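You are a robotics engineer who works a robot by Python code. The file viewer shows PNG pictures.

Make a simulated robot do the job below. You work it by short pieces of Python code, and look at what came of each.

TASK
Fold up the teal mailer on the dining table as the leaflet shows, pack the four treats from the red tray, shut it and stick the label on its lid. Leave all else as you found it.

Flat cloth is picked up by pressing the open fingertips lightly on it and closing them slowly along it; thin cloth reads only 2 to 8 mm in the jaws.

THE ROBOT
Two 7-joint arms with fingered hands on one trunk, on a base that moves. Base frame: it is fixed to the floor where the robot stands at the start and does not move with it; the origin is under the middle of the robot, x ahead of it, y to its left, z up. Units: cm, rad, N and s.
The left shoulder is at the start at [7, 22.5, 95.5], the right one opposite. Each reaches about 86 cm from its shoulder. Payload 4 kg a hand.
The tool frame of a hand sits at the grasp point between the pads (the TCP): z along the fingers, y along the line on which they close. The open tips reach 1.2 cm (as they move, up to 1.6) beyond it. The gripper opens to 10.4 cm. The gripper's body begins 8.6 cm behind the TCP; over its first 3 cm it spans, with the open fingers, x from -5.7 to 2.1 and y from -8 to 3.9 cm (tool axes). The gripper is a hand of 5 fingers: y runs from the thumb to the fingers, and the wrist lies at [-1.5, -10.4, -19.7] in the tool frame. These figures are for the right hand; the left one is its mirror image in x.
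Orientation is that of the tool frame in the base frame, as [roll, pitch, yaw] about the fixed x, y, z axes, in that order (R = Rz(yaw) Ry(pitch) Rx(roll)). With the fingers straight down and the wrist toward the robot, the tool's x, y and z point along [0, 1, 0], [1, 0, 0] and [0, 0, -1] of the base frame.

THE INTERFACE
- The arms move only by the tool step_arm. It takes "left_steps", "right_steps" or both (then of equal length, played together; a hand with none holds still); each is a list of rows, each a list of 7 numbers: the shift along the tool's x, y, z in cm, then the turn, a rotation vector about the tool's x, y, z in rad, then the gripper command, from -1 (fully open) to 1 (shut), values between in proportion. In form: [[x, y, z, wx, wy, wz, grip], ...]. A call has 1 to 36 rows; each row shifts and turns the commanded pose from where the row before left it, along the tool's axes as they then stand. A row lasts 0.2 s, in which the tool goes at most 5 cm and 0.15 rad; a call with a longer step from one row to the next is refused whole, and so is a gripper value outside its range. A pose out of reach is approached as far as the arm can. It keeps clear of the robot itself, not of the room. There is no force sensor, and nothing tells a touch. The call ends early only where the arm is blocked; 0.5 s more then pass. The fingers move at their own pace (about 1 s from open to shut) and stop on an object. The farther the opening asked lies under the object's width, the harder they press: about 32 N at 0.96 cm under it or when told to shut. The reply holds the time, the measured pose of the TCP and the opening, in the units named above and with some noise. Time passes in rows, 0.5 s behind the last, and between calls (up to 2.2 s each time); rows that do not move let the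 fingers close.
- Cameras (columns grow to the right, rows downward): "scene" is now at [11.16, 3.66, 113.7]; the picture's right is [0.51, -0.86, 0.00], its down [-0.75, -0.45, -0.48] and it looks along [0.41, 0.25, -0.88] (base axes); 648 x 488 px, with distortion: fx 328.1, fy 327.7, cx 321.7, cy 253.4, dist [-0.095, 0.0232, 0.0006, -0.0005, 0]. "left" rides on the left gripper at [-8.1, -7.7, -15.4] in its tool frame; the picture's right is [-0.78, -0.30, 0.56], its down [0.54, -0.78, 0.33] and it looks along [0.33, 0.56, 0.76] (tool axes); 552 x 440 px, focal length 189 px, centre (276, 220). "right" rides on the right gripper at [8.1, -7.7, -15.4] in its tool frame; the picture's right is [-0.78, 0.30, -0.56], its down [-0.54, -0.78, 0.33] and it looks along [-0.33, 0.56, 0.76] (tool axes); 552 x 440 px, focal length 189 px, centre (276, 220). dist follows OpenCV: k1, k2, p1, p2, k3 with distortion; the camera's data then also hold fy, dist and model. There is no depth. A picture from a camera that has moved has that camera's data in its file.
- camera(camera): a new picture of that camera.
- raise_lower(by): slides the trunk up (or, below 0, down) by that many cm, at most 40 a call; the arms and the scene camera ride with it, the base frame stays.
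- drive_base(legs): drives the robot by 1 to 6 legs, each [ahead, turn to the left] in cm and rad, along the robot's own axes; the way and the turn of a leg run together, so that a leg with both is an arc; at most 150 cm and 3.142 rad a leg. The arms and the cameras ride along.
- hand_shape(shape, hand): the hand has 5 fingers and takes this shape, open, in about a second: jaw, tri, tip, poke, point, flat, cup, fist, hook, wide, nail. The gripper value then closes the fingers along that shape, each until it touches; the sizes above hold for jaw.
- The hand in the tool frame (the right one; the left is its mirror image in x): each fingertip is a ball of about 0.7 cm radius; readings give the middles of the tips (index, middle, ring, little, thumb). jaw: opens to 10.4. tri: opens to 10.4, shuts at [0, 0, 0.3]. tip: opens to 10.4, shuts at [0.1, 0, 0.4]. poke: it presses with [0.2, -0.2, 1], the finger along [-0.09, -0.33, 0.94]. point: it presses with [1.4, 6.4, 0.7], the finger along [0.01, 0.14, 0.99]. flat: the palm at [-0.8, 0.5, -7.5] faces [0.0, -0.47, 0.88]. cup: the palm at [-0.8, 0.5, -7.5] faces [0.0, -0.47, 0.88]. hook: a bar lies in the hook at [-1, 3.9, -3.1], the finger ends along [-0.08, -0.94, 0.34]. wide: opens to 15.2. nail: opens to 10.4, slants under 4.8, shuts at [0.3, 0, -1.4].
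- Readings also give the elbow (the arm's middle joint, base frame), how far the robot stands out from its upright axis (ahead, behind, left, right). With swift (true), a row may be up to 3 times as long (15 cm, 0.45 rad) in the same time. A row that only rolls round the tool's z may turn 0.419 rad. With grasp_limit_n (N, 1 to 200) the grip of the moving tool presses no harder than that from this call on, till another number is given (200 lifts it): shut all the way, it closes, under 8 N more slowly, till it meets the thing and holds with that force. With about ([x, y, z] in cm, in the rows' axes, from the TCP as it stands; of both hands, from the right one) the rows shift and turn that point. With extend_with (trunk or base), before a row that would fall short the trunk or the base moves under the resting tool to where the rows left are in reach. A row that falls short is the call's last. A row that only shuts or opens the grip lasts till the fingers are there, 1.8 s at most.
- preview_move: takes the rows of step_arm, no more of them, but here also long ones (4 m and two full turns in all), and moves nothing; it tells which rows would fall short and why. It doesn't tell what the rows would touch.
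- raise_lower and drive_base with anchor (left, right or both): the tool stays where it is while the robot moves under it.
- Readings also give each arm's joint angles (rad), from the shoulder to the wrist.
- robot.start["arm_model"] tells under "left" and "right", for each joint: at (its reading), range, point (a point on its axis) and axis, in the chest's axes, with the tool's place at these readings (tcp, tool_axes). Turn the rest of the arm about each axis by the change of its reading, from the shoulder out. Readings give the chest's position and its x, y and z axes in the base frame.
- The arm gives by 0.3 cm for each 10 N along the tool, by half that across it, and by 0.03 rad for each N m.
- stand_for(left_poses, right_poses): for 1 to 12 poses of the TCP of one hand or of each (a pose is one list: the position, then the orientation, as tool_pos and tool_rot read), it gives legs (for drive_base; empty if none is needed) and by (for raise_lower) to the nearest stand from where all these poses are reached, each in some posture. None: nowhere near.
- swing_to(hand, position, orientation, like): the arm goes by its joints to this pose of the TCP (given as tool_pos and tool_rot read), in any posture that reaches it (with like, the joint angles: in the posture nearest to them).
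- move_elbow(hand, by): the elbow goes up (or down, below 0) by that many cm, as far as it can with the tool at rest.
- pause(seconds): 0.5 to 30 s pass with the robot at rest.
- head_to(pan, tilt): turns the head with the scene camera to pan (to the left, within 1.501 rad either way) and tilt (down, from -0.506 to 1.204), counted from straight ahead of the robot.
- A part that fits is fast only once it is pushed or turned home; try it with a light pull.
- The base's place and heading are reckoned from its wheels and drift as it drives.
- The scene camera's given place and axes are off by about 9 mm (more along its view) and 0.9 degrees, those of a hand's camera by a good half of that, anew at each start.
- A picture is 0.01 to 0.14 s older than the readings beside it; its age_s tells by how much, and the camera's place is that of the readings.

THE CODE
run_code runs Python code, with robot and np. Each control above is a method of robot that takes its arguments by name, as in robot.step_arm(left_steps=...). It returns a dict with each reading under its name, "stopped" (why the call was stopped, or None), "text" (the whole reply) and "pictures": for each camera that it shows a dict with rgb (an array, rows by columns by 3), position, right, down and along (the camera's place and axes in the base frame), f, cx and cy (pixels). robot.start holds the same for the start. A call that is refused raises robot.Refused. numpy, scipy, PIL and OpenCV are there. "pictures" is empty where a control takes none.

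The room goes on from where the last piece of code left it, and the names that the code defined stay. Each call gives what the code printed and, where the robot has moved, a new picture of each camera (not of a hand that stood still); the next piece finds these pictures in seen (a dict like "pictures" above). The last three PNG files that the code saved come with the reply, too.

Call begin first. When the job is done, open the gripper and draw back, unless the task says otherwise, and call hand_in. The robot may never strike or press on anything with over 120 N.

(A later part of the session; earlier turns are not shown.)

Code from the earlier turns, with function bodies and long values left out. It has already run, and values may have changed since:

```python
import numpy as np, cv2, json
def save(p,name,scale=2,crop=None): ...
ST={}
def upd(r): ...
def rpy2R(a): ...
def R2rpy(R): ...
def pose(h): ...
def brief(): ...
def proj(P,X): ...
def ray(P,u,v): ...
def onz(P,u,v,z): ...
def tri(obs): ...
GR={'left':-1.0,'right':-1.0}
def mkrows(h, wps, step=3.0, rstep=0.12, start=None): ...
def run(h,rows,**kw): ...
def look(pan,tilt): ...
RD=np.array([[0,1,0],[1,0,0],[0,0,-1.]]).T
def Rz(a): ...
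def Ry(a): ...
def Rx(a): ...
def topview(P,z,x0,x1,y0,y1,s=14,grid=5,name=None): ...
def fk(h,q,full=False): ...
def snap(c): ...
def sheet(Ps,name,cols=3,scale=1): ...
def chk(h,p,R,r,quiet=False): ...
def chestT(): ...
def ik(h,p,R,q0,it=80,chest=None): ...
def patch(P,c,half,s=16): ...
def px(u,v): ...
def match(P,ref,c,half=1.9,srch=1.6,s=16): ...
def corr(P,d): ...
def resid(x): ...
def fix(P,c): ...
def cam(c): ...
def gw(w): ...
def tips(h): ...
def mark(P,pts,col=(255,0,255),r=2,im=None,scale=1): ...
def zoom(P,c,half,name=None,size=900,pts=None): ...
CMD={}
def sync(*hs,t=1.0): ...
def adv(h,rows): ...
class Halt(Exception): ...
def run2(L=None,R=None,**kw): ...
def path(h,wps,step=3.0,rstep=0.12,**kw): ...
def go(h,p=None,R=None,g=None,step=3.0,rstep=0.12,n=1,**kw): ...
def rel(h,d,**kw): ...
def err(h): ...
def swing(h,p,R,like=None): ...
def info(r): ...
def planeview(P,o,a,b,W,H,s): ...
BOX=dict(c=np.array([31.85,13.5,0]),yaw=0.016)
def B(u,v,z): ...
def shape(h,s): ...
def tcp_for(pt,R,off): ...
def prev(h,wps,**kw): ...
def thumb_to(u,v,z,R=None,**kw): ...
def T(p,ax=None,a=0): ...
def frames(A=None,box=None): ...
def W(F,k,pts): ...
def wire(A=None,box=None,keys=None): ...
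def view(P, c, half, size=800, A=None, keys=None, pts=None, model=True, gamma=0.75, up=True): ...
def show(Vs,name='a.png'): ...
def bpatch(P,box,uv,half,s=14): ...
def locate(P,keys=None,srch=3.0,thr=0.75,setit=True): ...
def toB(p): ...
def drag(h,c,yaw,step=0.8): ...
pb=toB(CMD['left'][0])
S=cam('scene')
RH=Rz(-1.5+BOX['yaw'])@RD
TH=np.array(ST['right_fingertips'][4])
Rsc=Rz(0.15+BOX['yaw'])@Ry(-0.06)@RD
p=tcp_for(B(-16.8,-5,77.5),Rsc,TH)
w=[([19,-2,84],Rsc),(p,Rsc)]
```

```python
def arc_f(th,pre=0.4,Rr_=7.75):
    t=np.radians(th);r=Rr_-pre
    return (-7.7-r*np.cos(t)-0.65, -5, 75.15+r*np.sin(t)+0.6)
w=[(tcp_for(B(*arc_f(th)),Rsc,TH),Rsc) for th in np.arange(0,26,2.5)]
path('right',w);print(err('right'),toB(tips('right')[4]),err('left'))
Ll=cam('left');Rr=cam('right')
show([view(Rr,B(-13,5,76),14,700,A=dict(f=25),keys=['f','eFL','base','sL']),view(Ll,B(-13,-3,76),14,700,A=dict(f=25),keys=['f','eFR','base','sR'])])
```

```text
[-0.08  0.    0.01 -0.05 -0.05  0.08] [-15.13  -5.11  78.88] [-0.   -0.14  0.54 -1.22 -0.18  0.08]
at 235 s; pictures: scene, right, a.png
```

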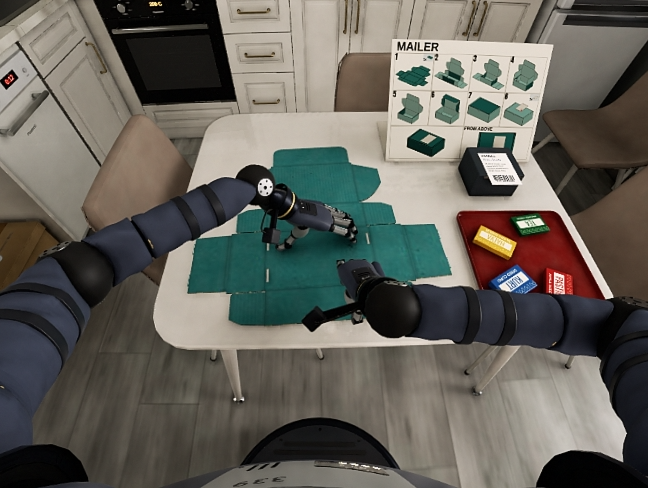

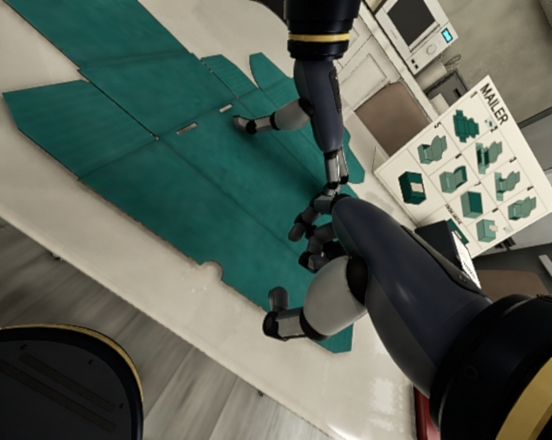

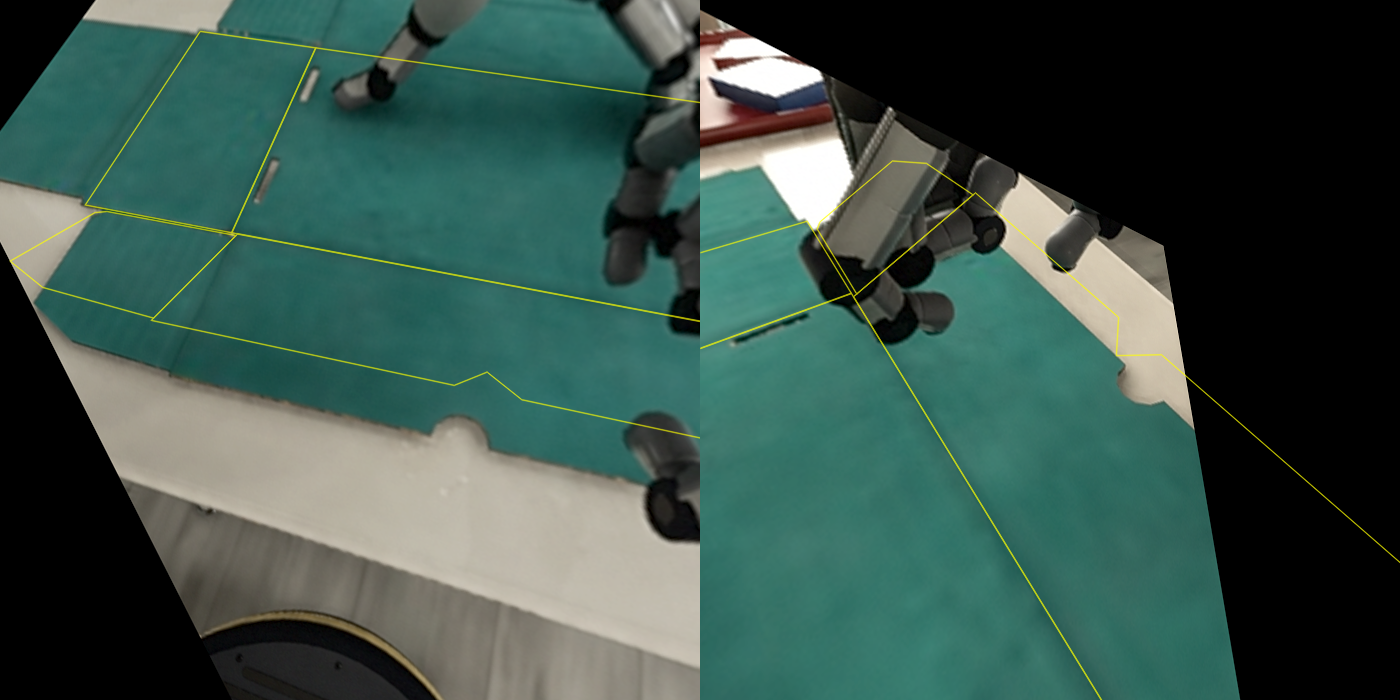

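```python
IX=np.array(ST['right_fingertips'][0]);print(IX)
def tip_to(h,off,u,v,z,R=None,**kw):
    R=CMD[h][1] if R is None else R
    return go(h,tcp_for(B(u,v,z),R,off),R,**kw)
Ri=Rz(0.05+BOX['yaw'])@Ry(0.07)@RD
p=tcp_for(B(8.9,-25,77.5),Ri,IX)
w=[([20,-2,84],Rsc),([28,-11,83],Ri),(p+[0,0,3],Ri),(p,Ri)]
if prev('right',w):
    path('right',w);sync('right');brief()
    tip_to('right',IX,8.9,-25,75.5,step=0.7);upd(robot.pause(seconds=0.5));print(err('right'),toB(tips('right')[[0,4]]))
    for u in (8.2,7.9,7.6,7.3):
        tip_to('right',IX,u,-25,75.5,step=0.3);upd(robot.pause(seconds=0.5));print(u,err('right'),toB(tips('right')[0]),ST['right_fingertips'][0])
    Rr=cam('right');Ll=cam('left');show([view(Rr,B(7,-25,76),5,700,keys=['iR']),view(Ll,B(7,-25,76),8,700,keys=['iR'])])
```

```text
[ 0.06  3.02 -1.42]
right every row is in reach
left [35.53 13.93 74.4 ] [3.122, 0.0, 0.142] w 15.19 wide q [0.986, 0.372, -1.286, 1.225, 1.501, -0.913, -0.785] elb [13.8, 46.3, 99.2]
right [ 40.21 -11.41  76.53] [-3.07, -0.001, 1.69] w 4.59 nail q [1.0, 0.803, -1.312, 1.503, 0.826, -0.911, 0.707] elb [6.47, -31.29, 103.57]
t 239.8 stopped None chest [-20.55, 14.09, 115.96] base [-20.71, 14.62, -0.016]
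[ 0.    0.08  0.01  0.2  -0.21 -0.06] [[  8.85 -24.86  75.55]
 [  2.8  -25.23  76.02]]
8.2 [ 0.19  0.24  0.22  0.27 -0.78 -0.06] [  8.42 -24.74  75.76] [0.1, 3.05, -1.42]
7.9 [ 0.11  0.1   0.07  0.22 -0.43 -0.06] [  8.04 -24.87  75.59] [0.1, 3.05, -1.42]
7.6 [ 0.14  0.18  0.15  0.2  -0.67 -0.06] [  7.93 -24.86  75.66] [0.02, 3.21, -1.4]
7.3 [ 0.29  0.09  0.09  0.26 -0.72 -0.06] [  7.68 -24.91  75.64] [0.08, 3.12, -1.43]
at 247 s; pictures: scene, right, a.png
```

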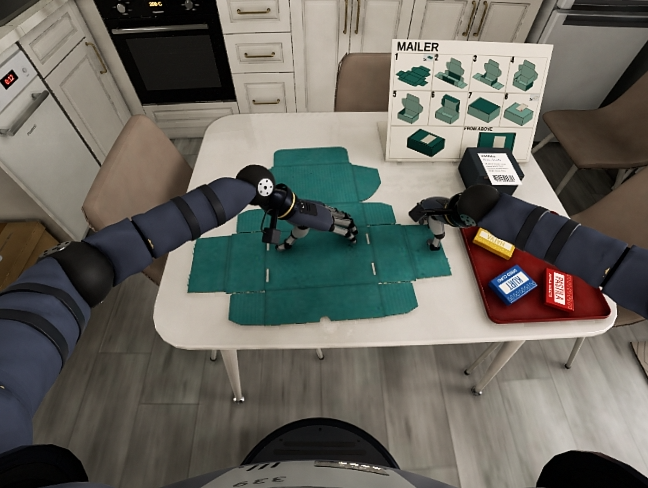

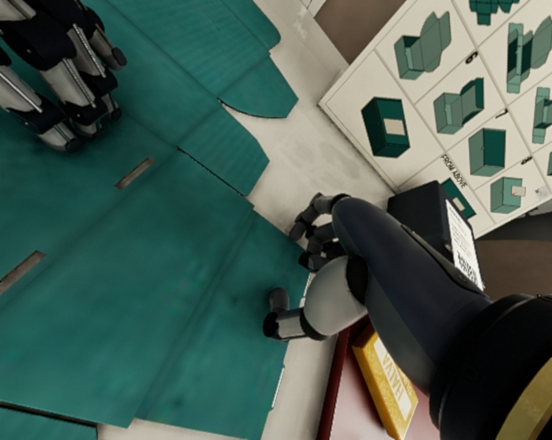

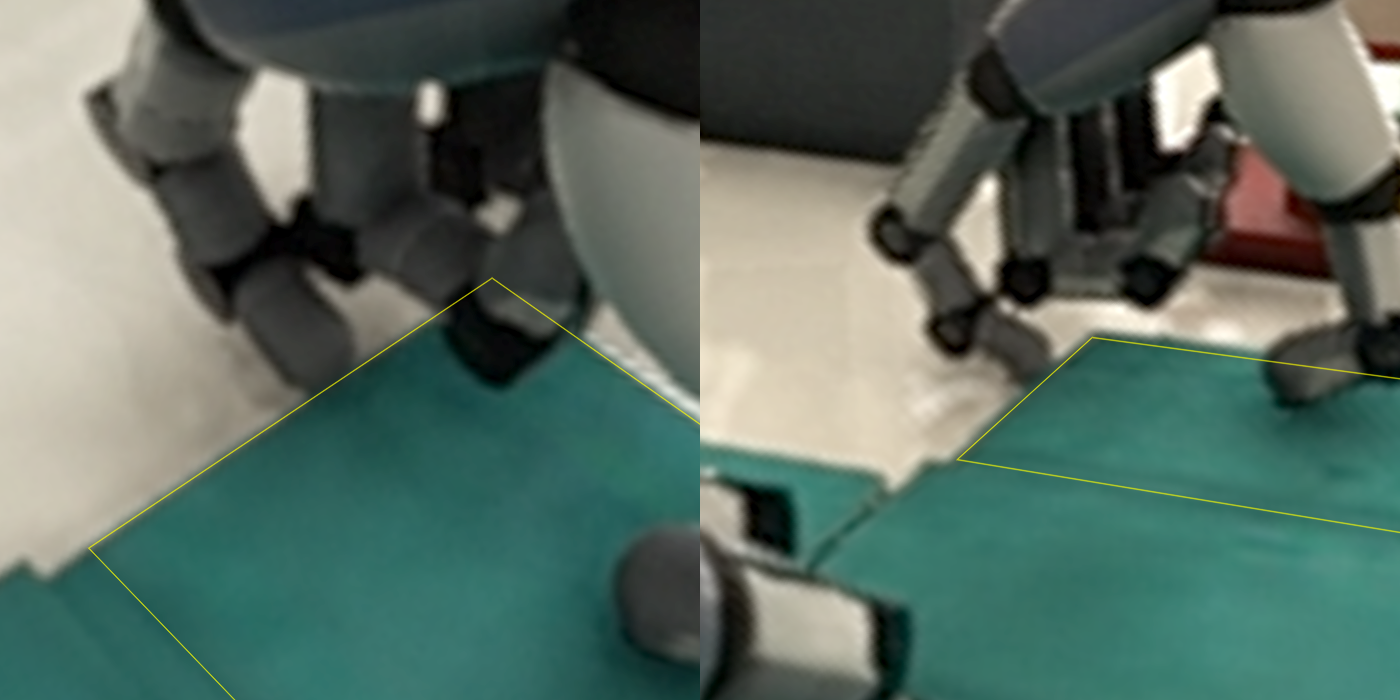

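```python
Vs=[]
for z in (76.2,77.3):
    tip_to('right',IX,7.3,-25+(z-75.5)*0.1,z,step=0.25);print(err('right'),toB(tips('right')[0]))
    Ll=cam('left');Vs.append(view(Ll,B(4,-25,76),8,700,keys=['iR','sR']))
show(Vs)
```

```text
[-0.1  -0.02 -0.21  0.06 -0.05 -0.11] [  7.13 -24.91  75.92]
[-0.15  0.07 -0.24  0.05  0.06 -0.11] [  7.19 -24.72  77.1 ]
at 249 s; pictures: scene, right, a.png
```

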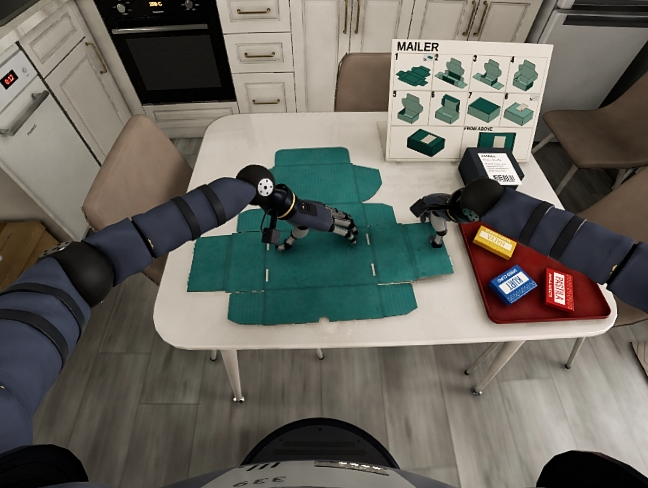

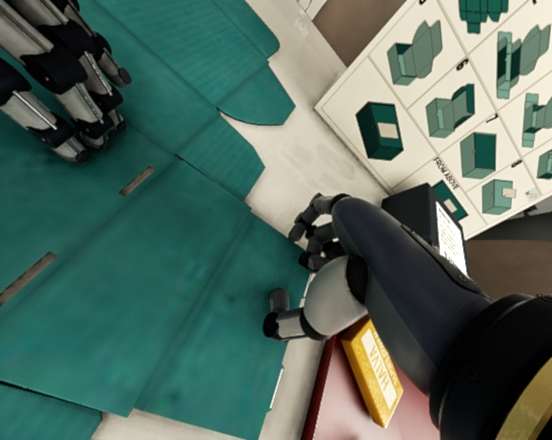

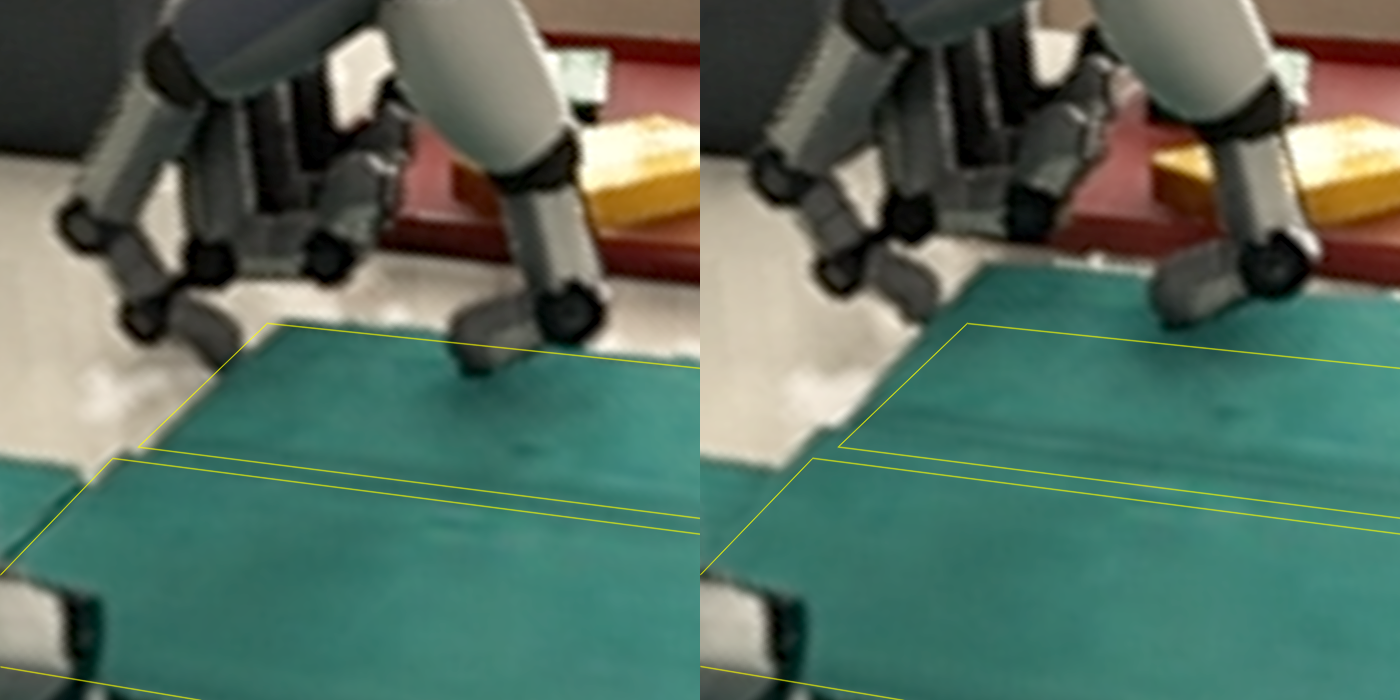

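```python
tip_to('right',IX,7.3,-25,75.7,step=0.4)
tip_to('right',IX,9.0,-25,75.8,step=0.5)
rel('right',[0,0,8])
S=cam('scene');locate(S);Ll=cam('left')
show([view(Ll,B(4,-22,76),10,700,keys=['iR','sR'])])
Rf=Rz(np.pi-0.15+BOX['yaw'])@Ry(0.1)@RD
p=tcp_for(B(-17,-7,78),Rf,IX)
q=np.array(ST['right_joint angles'])
for a in np.linspace(0.3,1,5):
    q,e=ik('right',CMD['right'][0]*(1-a)+p*a+[0,0,5],Rz(a*3.0)@RD,q);print(q,round(e,3))
prev('right',[([28,-10,86],Rz(1.4)@RD),(p+[0,0,6],Rf),(p-[0,0,2.5],Rf),(p+[12,0,4],Rf)])
```

```text
box [32.51 13.43] 0.057 {'sLf': 0.98, 'sLn': 0.02, 'sRf': 0.0, 'sRn': 0.07, 'wLn': 0.05, 'wRf': 0.21, 'wRn': 0.01, 'lR': 0.02, 'tL': 0.03, 'tR': 0.02}
[ 1.16  0.97 -1.33  1.75  1.45 -0.88 -0.21] 0.0
[ 1.14  0.9  -1.32  1.68  1.76 -1.03 -0.83] 0.0
[ 1.15  0.77 -1.34  1.61  1.88 -1.28 -1.26] 0.0
[ 1.17  0.62 -1.4   1.58  1.9  -1.51 -1.59] 0.0
[ 1.19  0.45 -1.48  1.59  1.85 -1.7  -1.87] 0.0
right every row is in reach
at 254 s; pictures: scene, right, a.png
```

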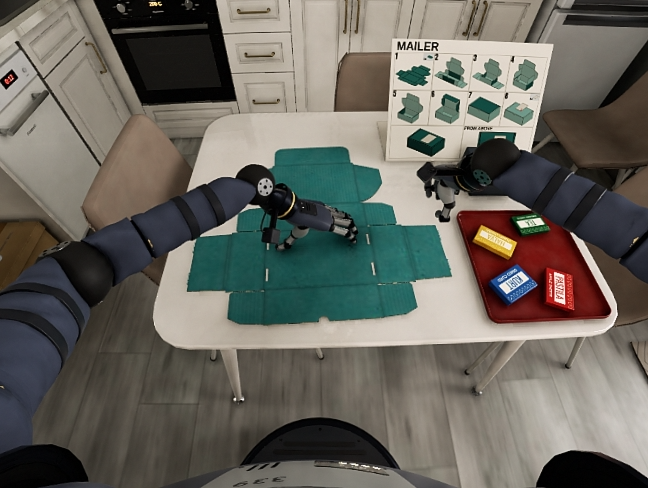

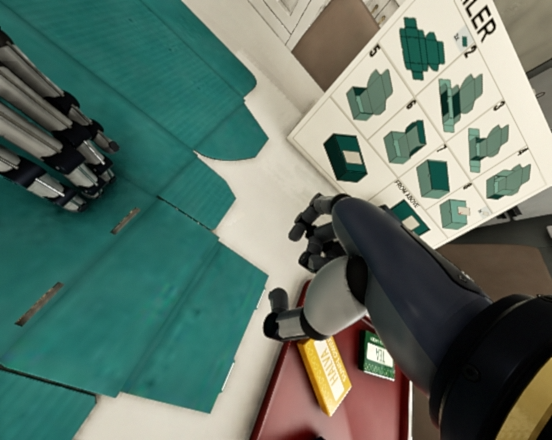

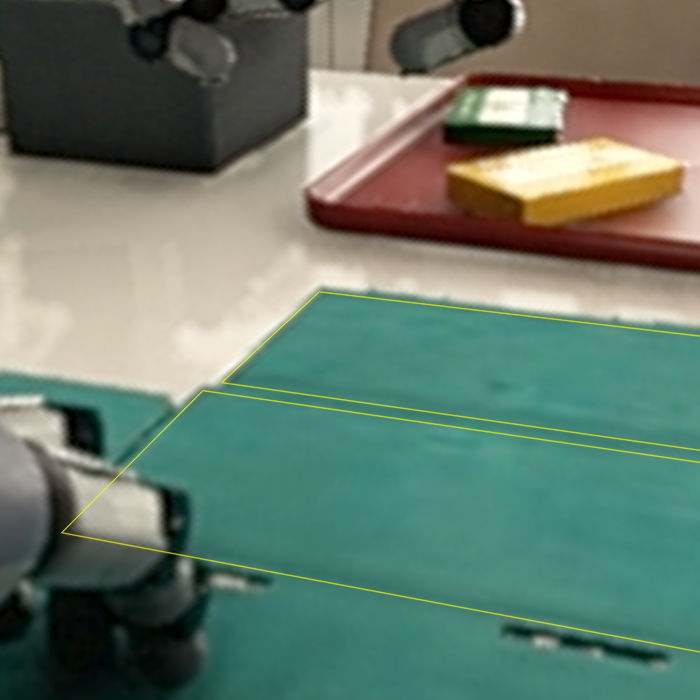

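```python
Rf=Rz(np.pi-0.1+BOX['yaw'])@Ry(0.12)@RD
p=tcp_for(B(-16.9,-7,77.5),Rf,IX)
path('right',[([27,-12,86],Rz(1.4)@RD),(p+[0,-4,7],Rf),(p,Rf)]);sync('right');brief()
tip_to('right',IX,-16.9,-7,75.45,step=0.7);upd(robot.pause(seconds=0.5));print(err('right'),toB(tips('right')[[0,4]]))
for u in (-16.2,-15.8,-15.5):
    tip_to('right',IX,u,-7,75.45,step=0.3);upd(robot.pause(seconds=0.5));print(u,err('right'),toB(tips('right')[0]),ST['right_fingertips'][0])
for z in (76.0,76.9):
    tip_to('right',IX,-15.45+(z-75.5)**2/15,-7,z,step=0.25);print(err('right'),toB(tips('right')[0]))
Rr=cam('right');Ll=cam('left');show([view(Rr,B(-14,-7,76),8,700,keys=['f','eFR']),view(Ll,B(-13,-3,76),10,700,keys=['f'])])
```

```text
left [35.57 13.83 74.58] [3.123, -0.003, 0.137] w 15.18 wide q [0.998, 0.375, -1.306, 1.232, 1.513, -0.906, -0.784] elb [13.81, 46.43, 98.88]
right [19.2   5.33 76.06] [-3.023, -0.002, -1.611] w 4.68 nail q [1.101, 0.424, -1.52, 1.587, 1.628, -1.635, -1.958] elb [13.71, -20.88, 101.99]
t 261.8 stopped None chest [-20.53, 14.12, 115.84] base [-20.71, 14.62, -0.016]
[-0.04 -0.06  0.08  0.    0.11 -0.  ] [[-16.97  -7.09  75.55]
 [-10.88  -7.68  76.32]]
-16.2 [-0.11 -0.08  0.19  0.07  0.28  0.11] [-16.35  -7.09  75.64] [0.07, 3.06, -1.41]
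-15.8 [-0.05  0.02  0.24  0.07  0.28  0.11] [-15.79  -6.98  75.69] [0.05, 2.97, -1.4]
-15.5 [-0.23  0.21  0.16  0.06  0.17  0.34] [-15.87  -6.82  75.58] [0.1, 3.18, -1.4]
[-0.25  0.01 -0.01  0.06  0.17  0.11] [-15.68  -7.    75.88]
[-0.13  0.07  0.12  0.17  0.05  0.11] [-15.53  -6.92  76.95]
at 270 s; pictures: scene, right, a.png
```

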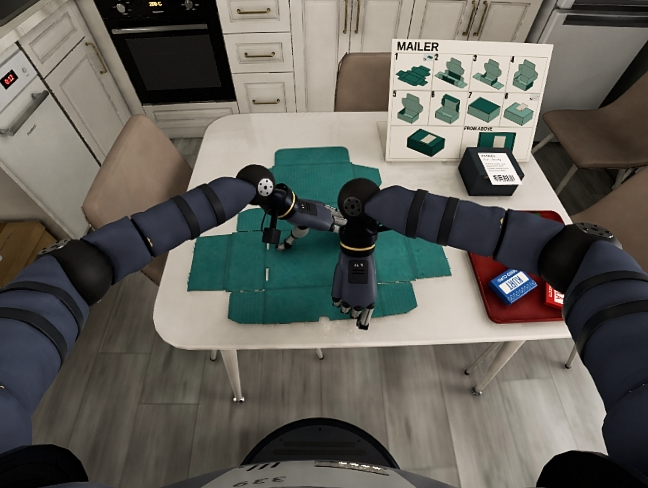

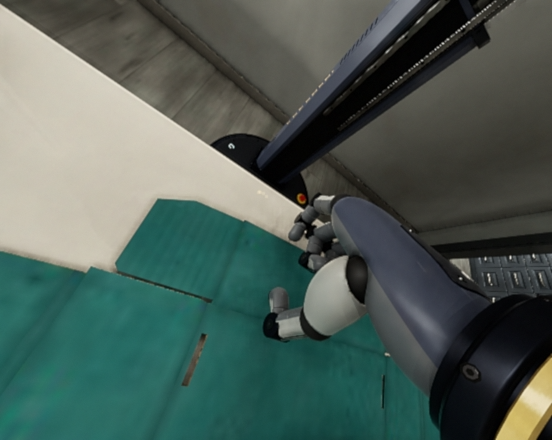

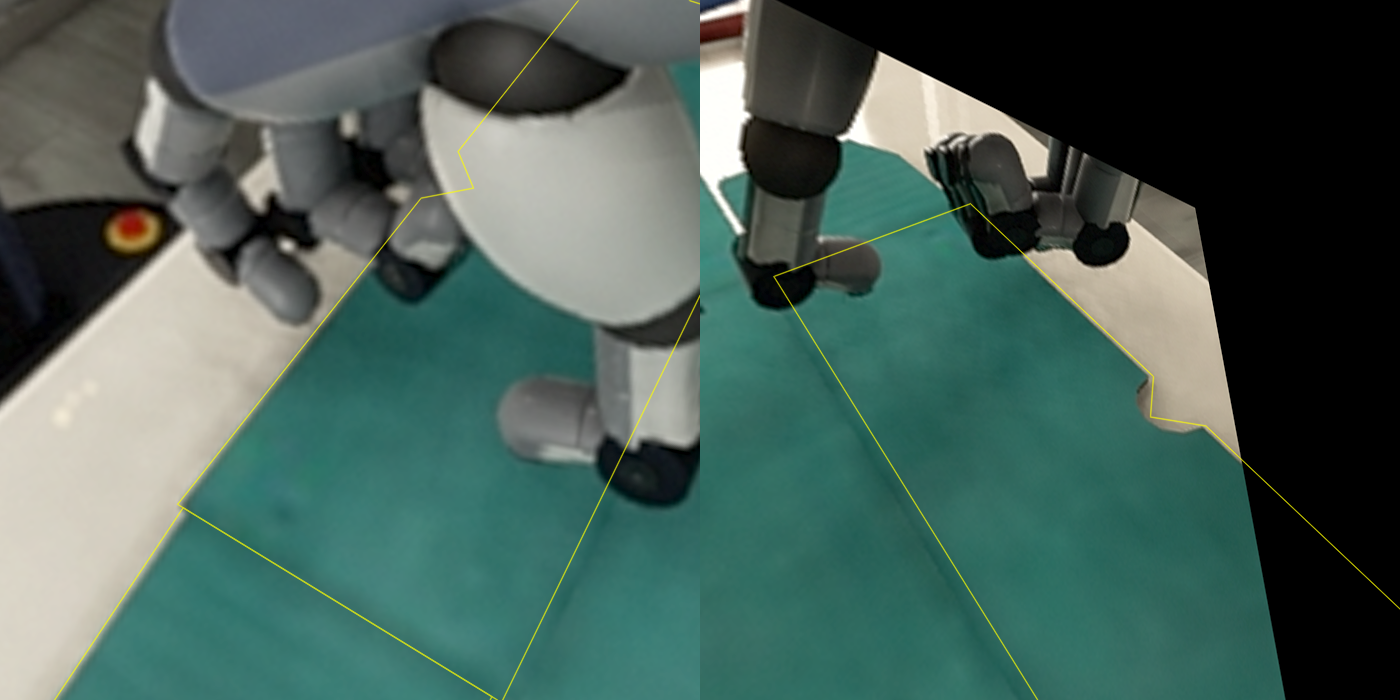

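```python
Rf=Rz(np.pi-0.05+BOX['yaw'])@Ry(0.42)@RD
tip_to('right',IX,-17.0,-7,77.2,Rf);sync('right')
tip_to('right',IX,-17.0,-7,75.45,step=0.7);upd(robot.pause(seconds=0.5));print(err('right'),toB(tips('right')[[0,4]]))
for u in (-16.2,-15.8,-15.5,-15.2):
    tip_to('right',IX,u,-7,75.45,step=0.3);upd(robot.pause(seconds=0.5));print(u,err('right'),toB(tips('right')[0]),ST['right_fingertips'][0])
Rr=cam('right');V0=view(Rr,B(-15,-7,76),4,500,keys=['f','eFR'])
for z in (76.0,76.9):
    tip_to('right',IX,-15.2+(z-75.5)**2/15,-7,z,step=0.25);print(err('right'),toB(tips('right')[0]))
Rr=cam('right');Ll=cam('left');show([V0,view(Rr,B(-14,-7,76),8,500,keys=['f','eFR']),view(Ll,B(-13,-3,76),10,500,keys=['f'])])
```

```text
[-0.04  0.07  0.19  0.17  0.12 -0.06] [[-17.02  -6.96  75.63]
 [-11.46  -7.23  78.19]]
-16.2 [-0.23  0.05  0.16 -0.06  0.34 -0.17] [-16.51  -6.92  75.55] [0.06, 3.13, -1.38]
-15.8 [-0.17  0.07  0.27  0.05  0.23 -0.11] [-15.96  -6.94  75.77] [0.09, 3.0, -1.45]
-15.5 [-0.21  0.05  0.32  0.05  0.34 -0.12] [-15.85  -6.98  75.75] [0.12, 3.17, -1.44]
-15.2 [-0.54  0.03  0.16 -0.01  0.63 -0.  ] [-15.86  -6.97  75.6 ] [0.09, 3.15, -1.43]
[-0.33  0.08  0.05 -0.    0.17 -0.  ] [-15.51  -6.87  75.91]
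[-0.06  0.03  0.05  0.12 -0.06 -0.23] [-14.83  -7.    77.13]
at 282 s; pictures: scene, right, a.png
```

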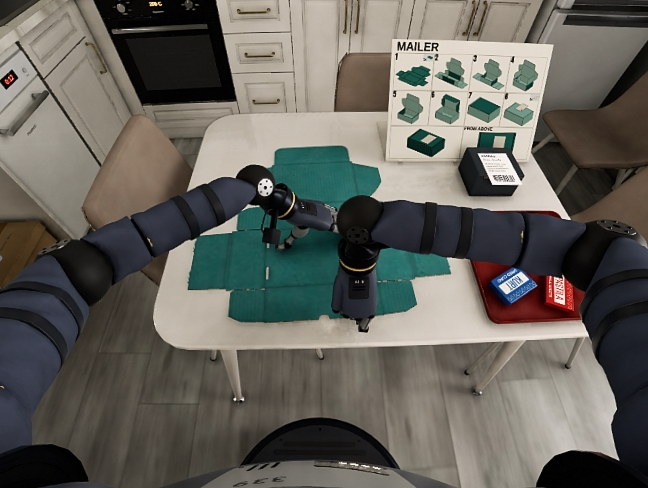

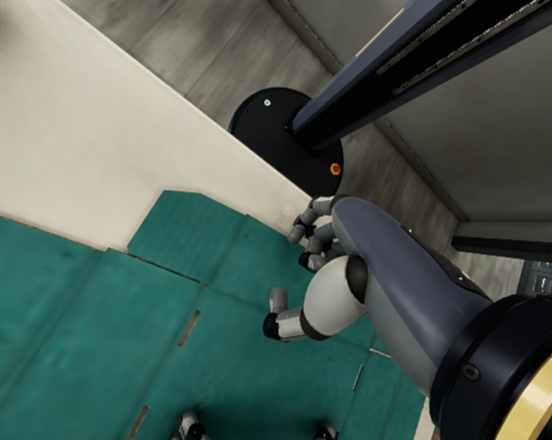

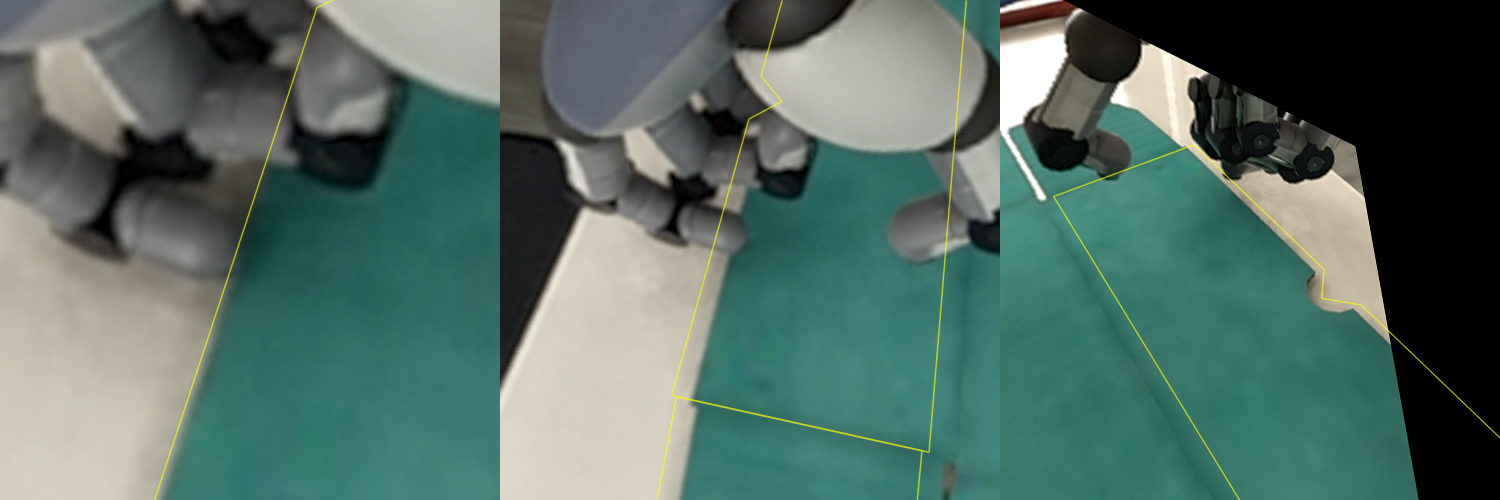

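```python
rel('right',[0,0,7])
path('right',[([27,-12,86],Rz(1.4)@RD),([36,-14,86],Rz(0.1)@RD)])
rel('left',[0,0,8]);go('left',[36,40,86],Rz(-0.1)@RD)
shape('left','nail');go('left',g=0.1,n=4);sync()
OFF={'left':np.array(ST['left_fingertips'][0]),'right':np.array(ST['right_fingertips'][0])};print(OFF)
S=cam('scene');locate(S);brief()
def both(wl,wr,step=3.0,rstep=0.12,**kw):
    # lists of equal length of (p,R[,g])
    L=[];Rr=[];cl=CMD['left'];cr=CMD['right']
    for a,b in zip(wl,wr):
        ga=a[2] if len(a)>2 and a[2] is not None else GR['left'];gb=b[2] if len(b)>2 and b[2] is not None else GR['right']
        a=(cl[0] if a[0] is None else np.array(a[0],float),cl[1] if a[1] is None else a[1]);b=(cr[0] if b[0] is None else np.array(b[0],float),cr[1] if b[1] is None else b[1])
        n=max(len(mkrows('left',[(*a,ga)],step,rstep,start=cl)),len(mkrows('right',[(*b,gb)],step,rstep,start=cr)))
        L+=mkrows('left',[(*a,ga,n)],step,rstep,start=cl);Rr+=mkrows('right',[(*b,gb,n)],step,rstep,start=cr);cl,cr=a,b
    return run2(L=L,R=Rr,**kw)
Ri=Rz(BOX['yaw'])@Ry(0.15)@RD
def tw(h,u,v,z,R,off=None): return (tcp_for(B(u,v,z),R,OFF[h] if off is None else off),R)
both([tw('left',9,24.5,79,Ri)],[tw('right',9,-24.5,79,Ri)]);sync()
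both([tw('left',9,24.5,75.55,Ri)],[tw('right',9,-24.5,75.55,Ri)],step=0.8);upd(robot.pause(seconds=.5))
print(err('left'),err('right'),toB(tips('left')[0]),toB(tips('right')[0]))
```

```text
{'left': array([-0.15,  2.99, -1.45]), 'right': array([ 0.05,  3.05, -1.42])}
box [33.14 13.45] 0.06 {'sLf': 0.07, 'sLn': 0.0, 'sRf': 0.0, 'sRn': 0.0, 'wLf': 0.0, 'wLn': 0.07, 'wRf': 0.07, 'wRn': 0.0, 'lL': 0.07, 'lR': 0.07, 'tL': 0.0, 'tR': 0.07}
left [36.13 39.91 86.07] [-3.137, 0.0, 1.473] w 4.58 nail q [0.981, 1.03, -1.143, 1.89, 0.812, -1.107, 0.822] elb [3.08, 63.47, 106.19]
right [ 35.9  -13.96  85.96] [3.14, -0.008, 1.663] w 4.73 nail q [1.026, 1.042, -1.196, 1.861, 0.852, -1.047, 0.787] elb [1.93, -36.51, 107.09]
t 296.1 stopped None chest [-20.43, 14.13, 115.96] base [-20.71, 14.62, -0.016]
[ 0.02 -0.2   0.1  -0.22 -0.21  0.21] [ 0.2  -0.04  0.11 -0.01  0.09  0.21] [ 9.01 24.31 75.66] [  9.18 -24.45  75.64]
at 300 s; pictures: scene, right, left
```

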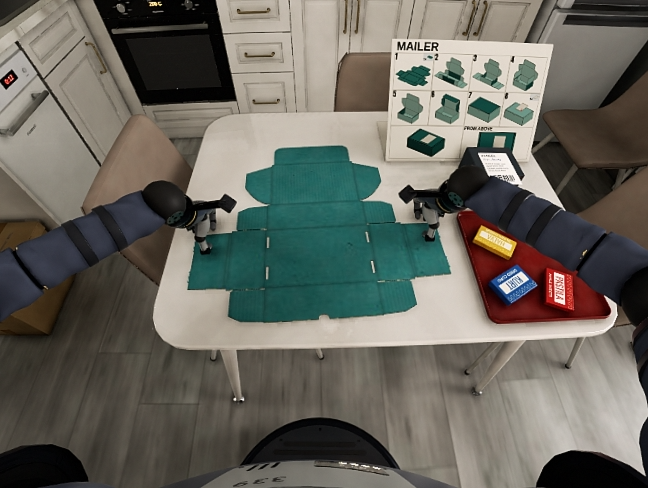

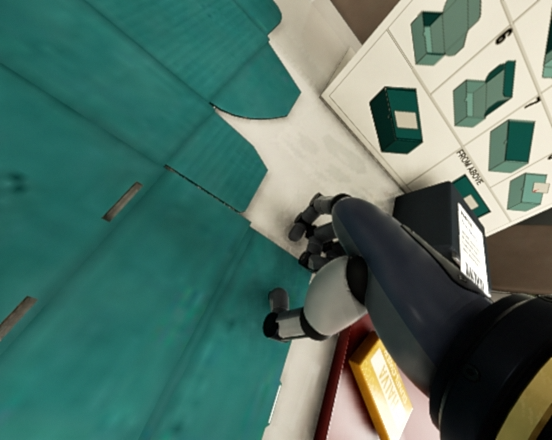

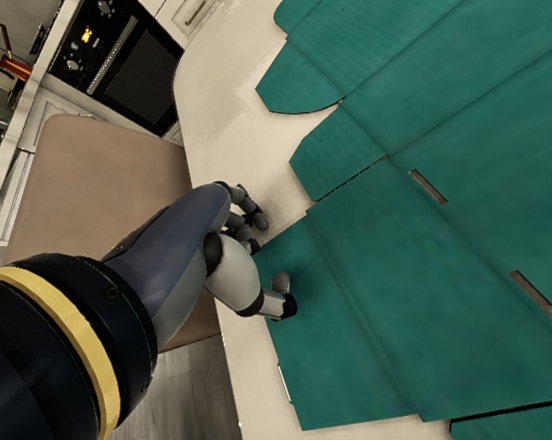

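```python
both([tw('left',7.7,24.5,75.55,Ri)],[tw('right',7.7,-24.5,75.55,Ri)],step=0.5)
BOX.update(c=np.array([24.2,13.5,0]),yaw=0.012)
both([tw('left',7.7,24.5,75.55,Ri)],[tw('right',7.7,-24.5,75.55,Ri)],step=0.6)
print(err('left'),err('right'))
both([tw('left',8.7,24.5,75.7,Ri),tw('left',8.7,24.5,84,Ri)],[tw('right',8.7,-24.5,75.7,Ri),tw('right',8.7,-24.5,84,Ri)],step=2)
S=cam('scene');locate(S)
show([view(S,B(8,0,76),34,900)])
```

```text
[ 0.04 -0.04  0.03 -0.37 -0.45  0.27] [ 0.08 -0.14  0.07 -0.    0.03 -0.19]
box [24.21 13.47] 0.012 {'sLf': 0.06, 'sLn': 0.02, 'sRf': 0.06, 'sRn': 0.06, 'wLn': 0.09, 'wRn': 0.01, 'lL': 0.08, 'lR': 0.02, 'tL': 0.02, 'tR': 0.09}
at 307 s; pictures: scene, right, left, a.png
```

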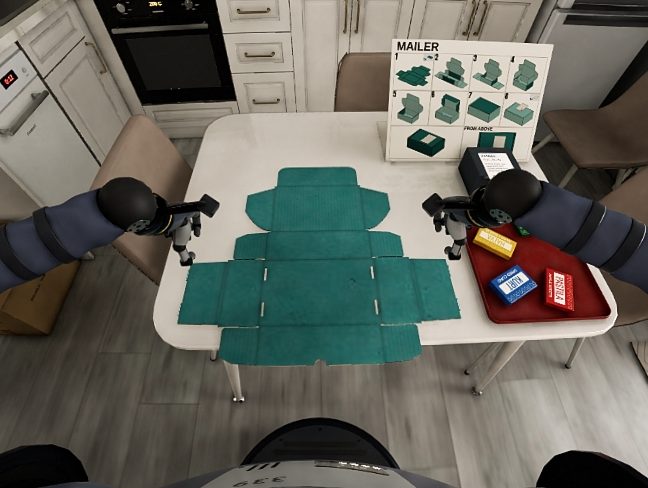

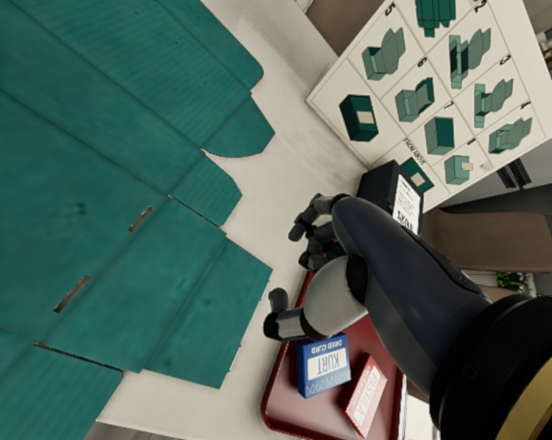

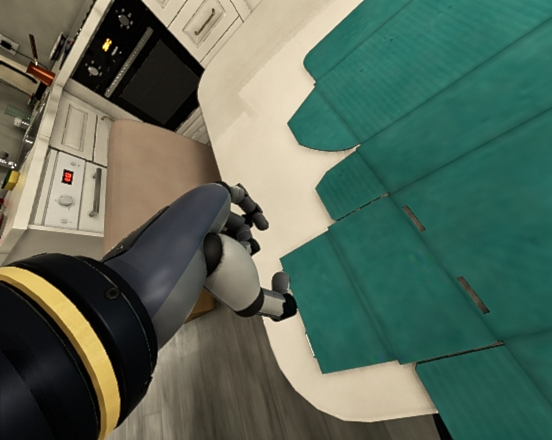

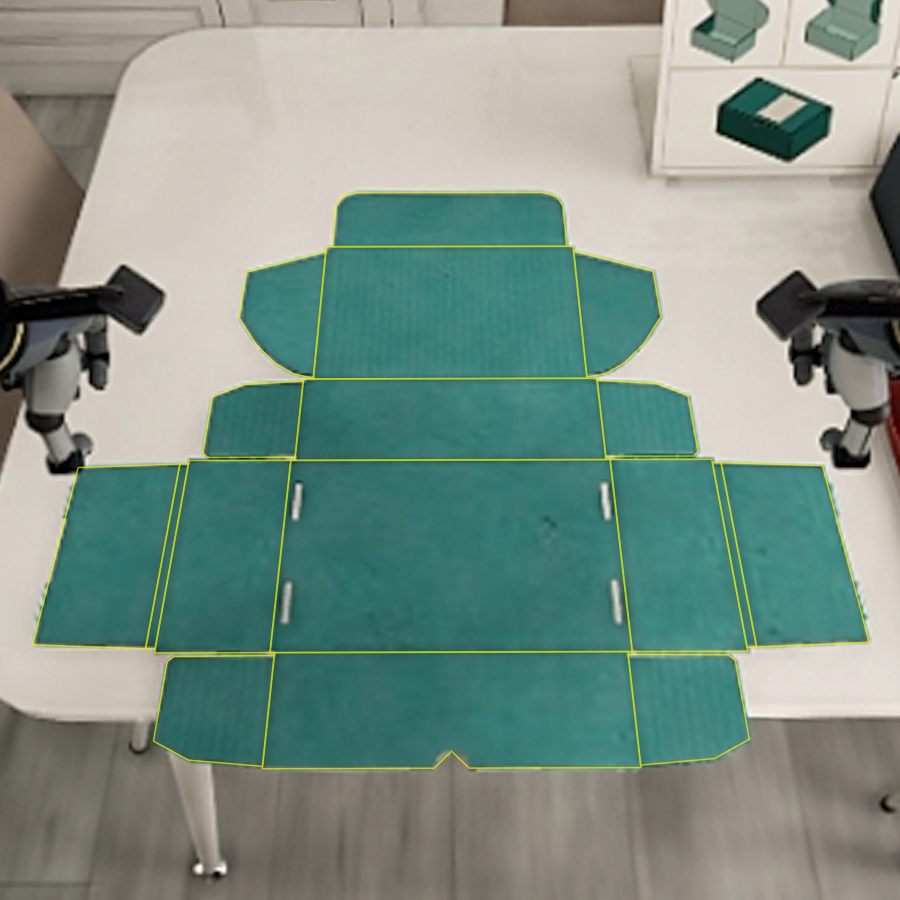

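```python
shape('left','jaw')
RH=Rz(-1.45+BOX['yaw'])@RD
path('left',[(B(3,7,82),RH,gw(7))]);sync('left')
go('left',B(3,6.5,76.8),step=1.5);go('left',B(3,6.5,75.9));print(err('left'),toB(tips('left')))
Rf=Rz(np.pi-0.1+BOX['yaw'])@Ry(0.42)@RD
w=[([22,-10,86],Rz(1.4)@RD),tw('right',-17.5,-8,82,Rf),tw('right',-17.5,-8,73.9,Rf),tw('right',-14.3,-8,73.9,Rf)]
if prev('right',w):
    path('right',w[:2]);sync('right');path('right',w[2:],step=1.2);print(err('right'),toB(tips('right')));brief()
    Ll=cam('left');S=cam('scene');show([view(S,B(-14,-7,76),10,700,keys=['f','eFR']),view(Ll,B(-13,-5,76),10,700,keys=['f'])])
```

```text
[ 0.08 -0.4   0.39 -0.06 -0.41  0.  ] [[ 3.06  1.86 75.9 ]
 [ 4.69  2.13 75.94]
 [ 6.41  2.25 76.31]
 [ 7.9   2.29 77.63]
 [ 2.53 10.38 76.  ]]
right every row is in reach
[-0.24 -0.07  0.21  0.1   0.48  0.32] [[-14.49  -8.14  74.13]
 [-12.71  -7.32  78.5 ]
 [-12.49  -5.72  79.33]
 [-12.6   -4.48  80.07]
 [ -8.94  -8.66  76.67]]
left [27.22 19.62 76.28] [3.137, -0.002, 0.14] w 6.9 jaw q [0.965, 0.684, -1.363, 1.696, 1.417, -0.864, -0.56] elb [9.29, 55.16, 100.69]
right [13.13  4.99 74.06] [-2.73, 0.001, -1.653] w 4.67 nail q [1.054, 0.536, -1.66, 2.004, 1.257, -1.45, -1.583] elb [11.47, -24.24, 100.89]
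t 323.4 stopped None chest [-20.54, 14.1, 115.77] base [-20.72, 14.62, -0.016]
at 323 s; pictures: scene, right, left, a.png
```

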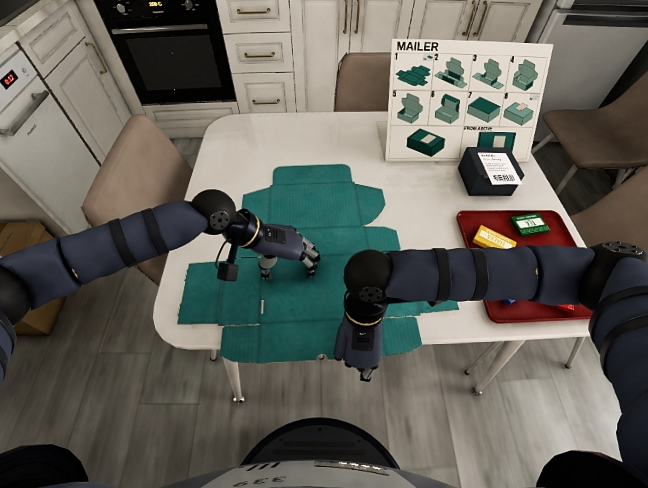

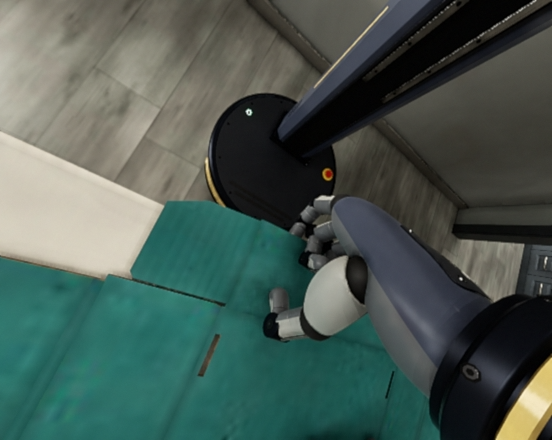

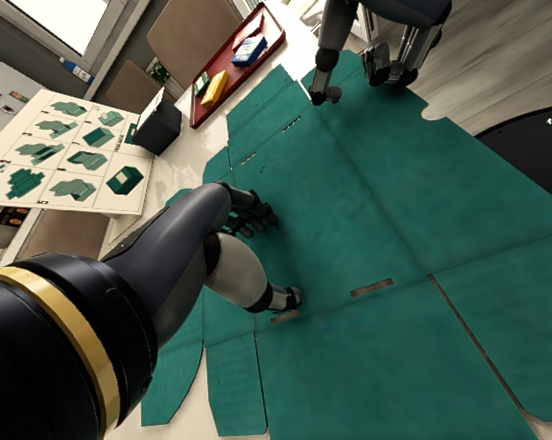

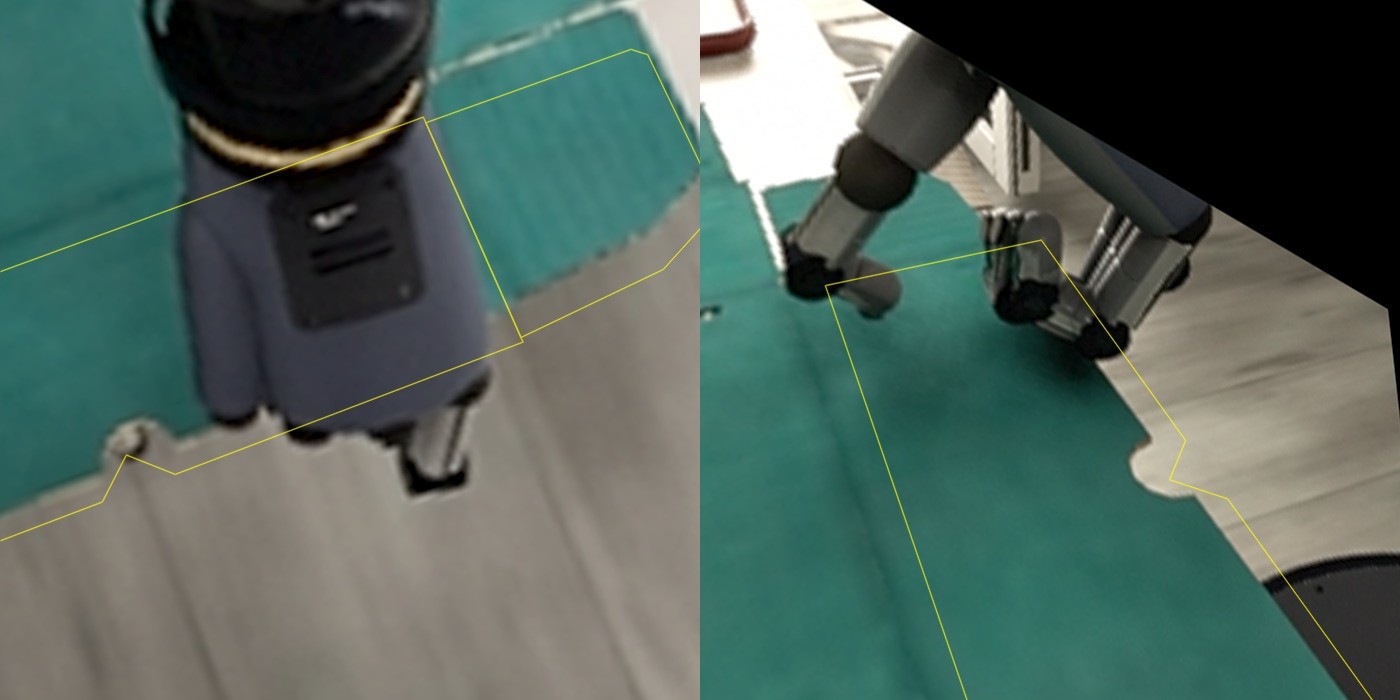

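```python
locate(S);print(toB(tips('right')[0]),toB(tips('left')))
Rr=cam('right');show([view(Rr,B(-15,-8,75),4,700,keys=['f','eFR'],pts=tips('right')[:1])])
```

```text
box [24.98 13.7 ] 0.046 {'sLn': 0.06, 'wLf': 0.01, 'wLn': 0.08, 'wRn': 0.09, 'lL': 0.06, 'lR': 0.02, 'tL': 0.01, 'tR': 0.09}
[-15.53  -7.83  74.13] [[ 2.32  1.71 75.88]
 [ 4.08  1.77 75.95]
 [ 5.71  1.86 76.31]
 [ 7.21  1.85 77.63]
 [ 2.22 10.09 75.91]]
at 323 s; pictures: a.png
```

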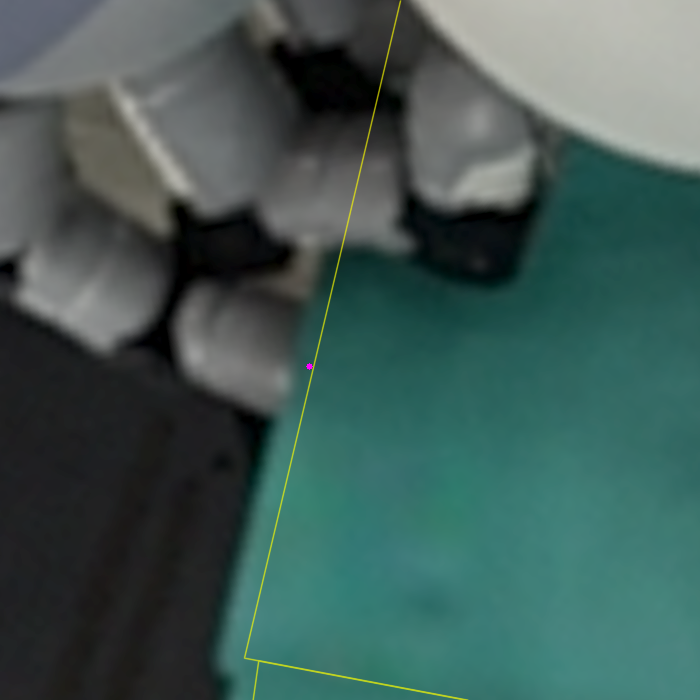

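```python
tip_to('right',OFF['right'],-19,-8,74,step=1.5);rel('right',[0,0,6])
shape('right','hook');go('right',g=-1,n=2);print(ST['right_fingertips'])
HK=np.array(ST['right_fingertips'][0])
Rf=Rz(np.pi+BOX['yaw'])@Ry(0.25)@RD
path('right',[tw('right',-17.5,-8.5,80,Rf,HK)]);sync('right')
path('right',[tw('right',-17.5,-8.5,73.8,Rf,HK),tw('right',-14.5,-8.5,73.8,Rf,HK)],step=1.0);print(err('right'),toB(tips('right')))
Ll=cam('left');S=cam('scene');Rr=cam('right');locate(S)
show([view(Rr,B(-14,-7,76),7,700,keys=['f','eFR']),view(Ll,B(-13,-5,76),10,700,keys=['f'])])
```

```text
[[0.83, 3.29, -1.72], [-1.01, 3.78, -1.14], [-2.87, 3.04, -1.52], [-4.71, 2.17, -3.03], [4.98, 4.97, -4.11]]
[-0.2   0.01  0.18 -0.06  0.13  0.69] [[-14.69  -8.52  73.99]
 [-15.04  -6.68  73.31]
 [-14.44  -4.82  73.86]
 [-13.99  -2.97  75.53]
 [-16.85 -12.69  75.9 ]]
box [26.65 14.07] 0.093 {'sLn': 0.01, 'wLf': 0.02, 'wLn': 0.08, 'wRn': 0.01, 'lL': 0.24, 'lR': 0.02, 'tL': 0.02, 'tR': 0.02}
at 332 s; pictures: scene, right, a.png
```

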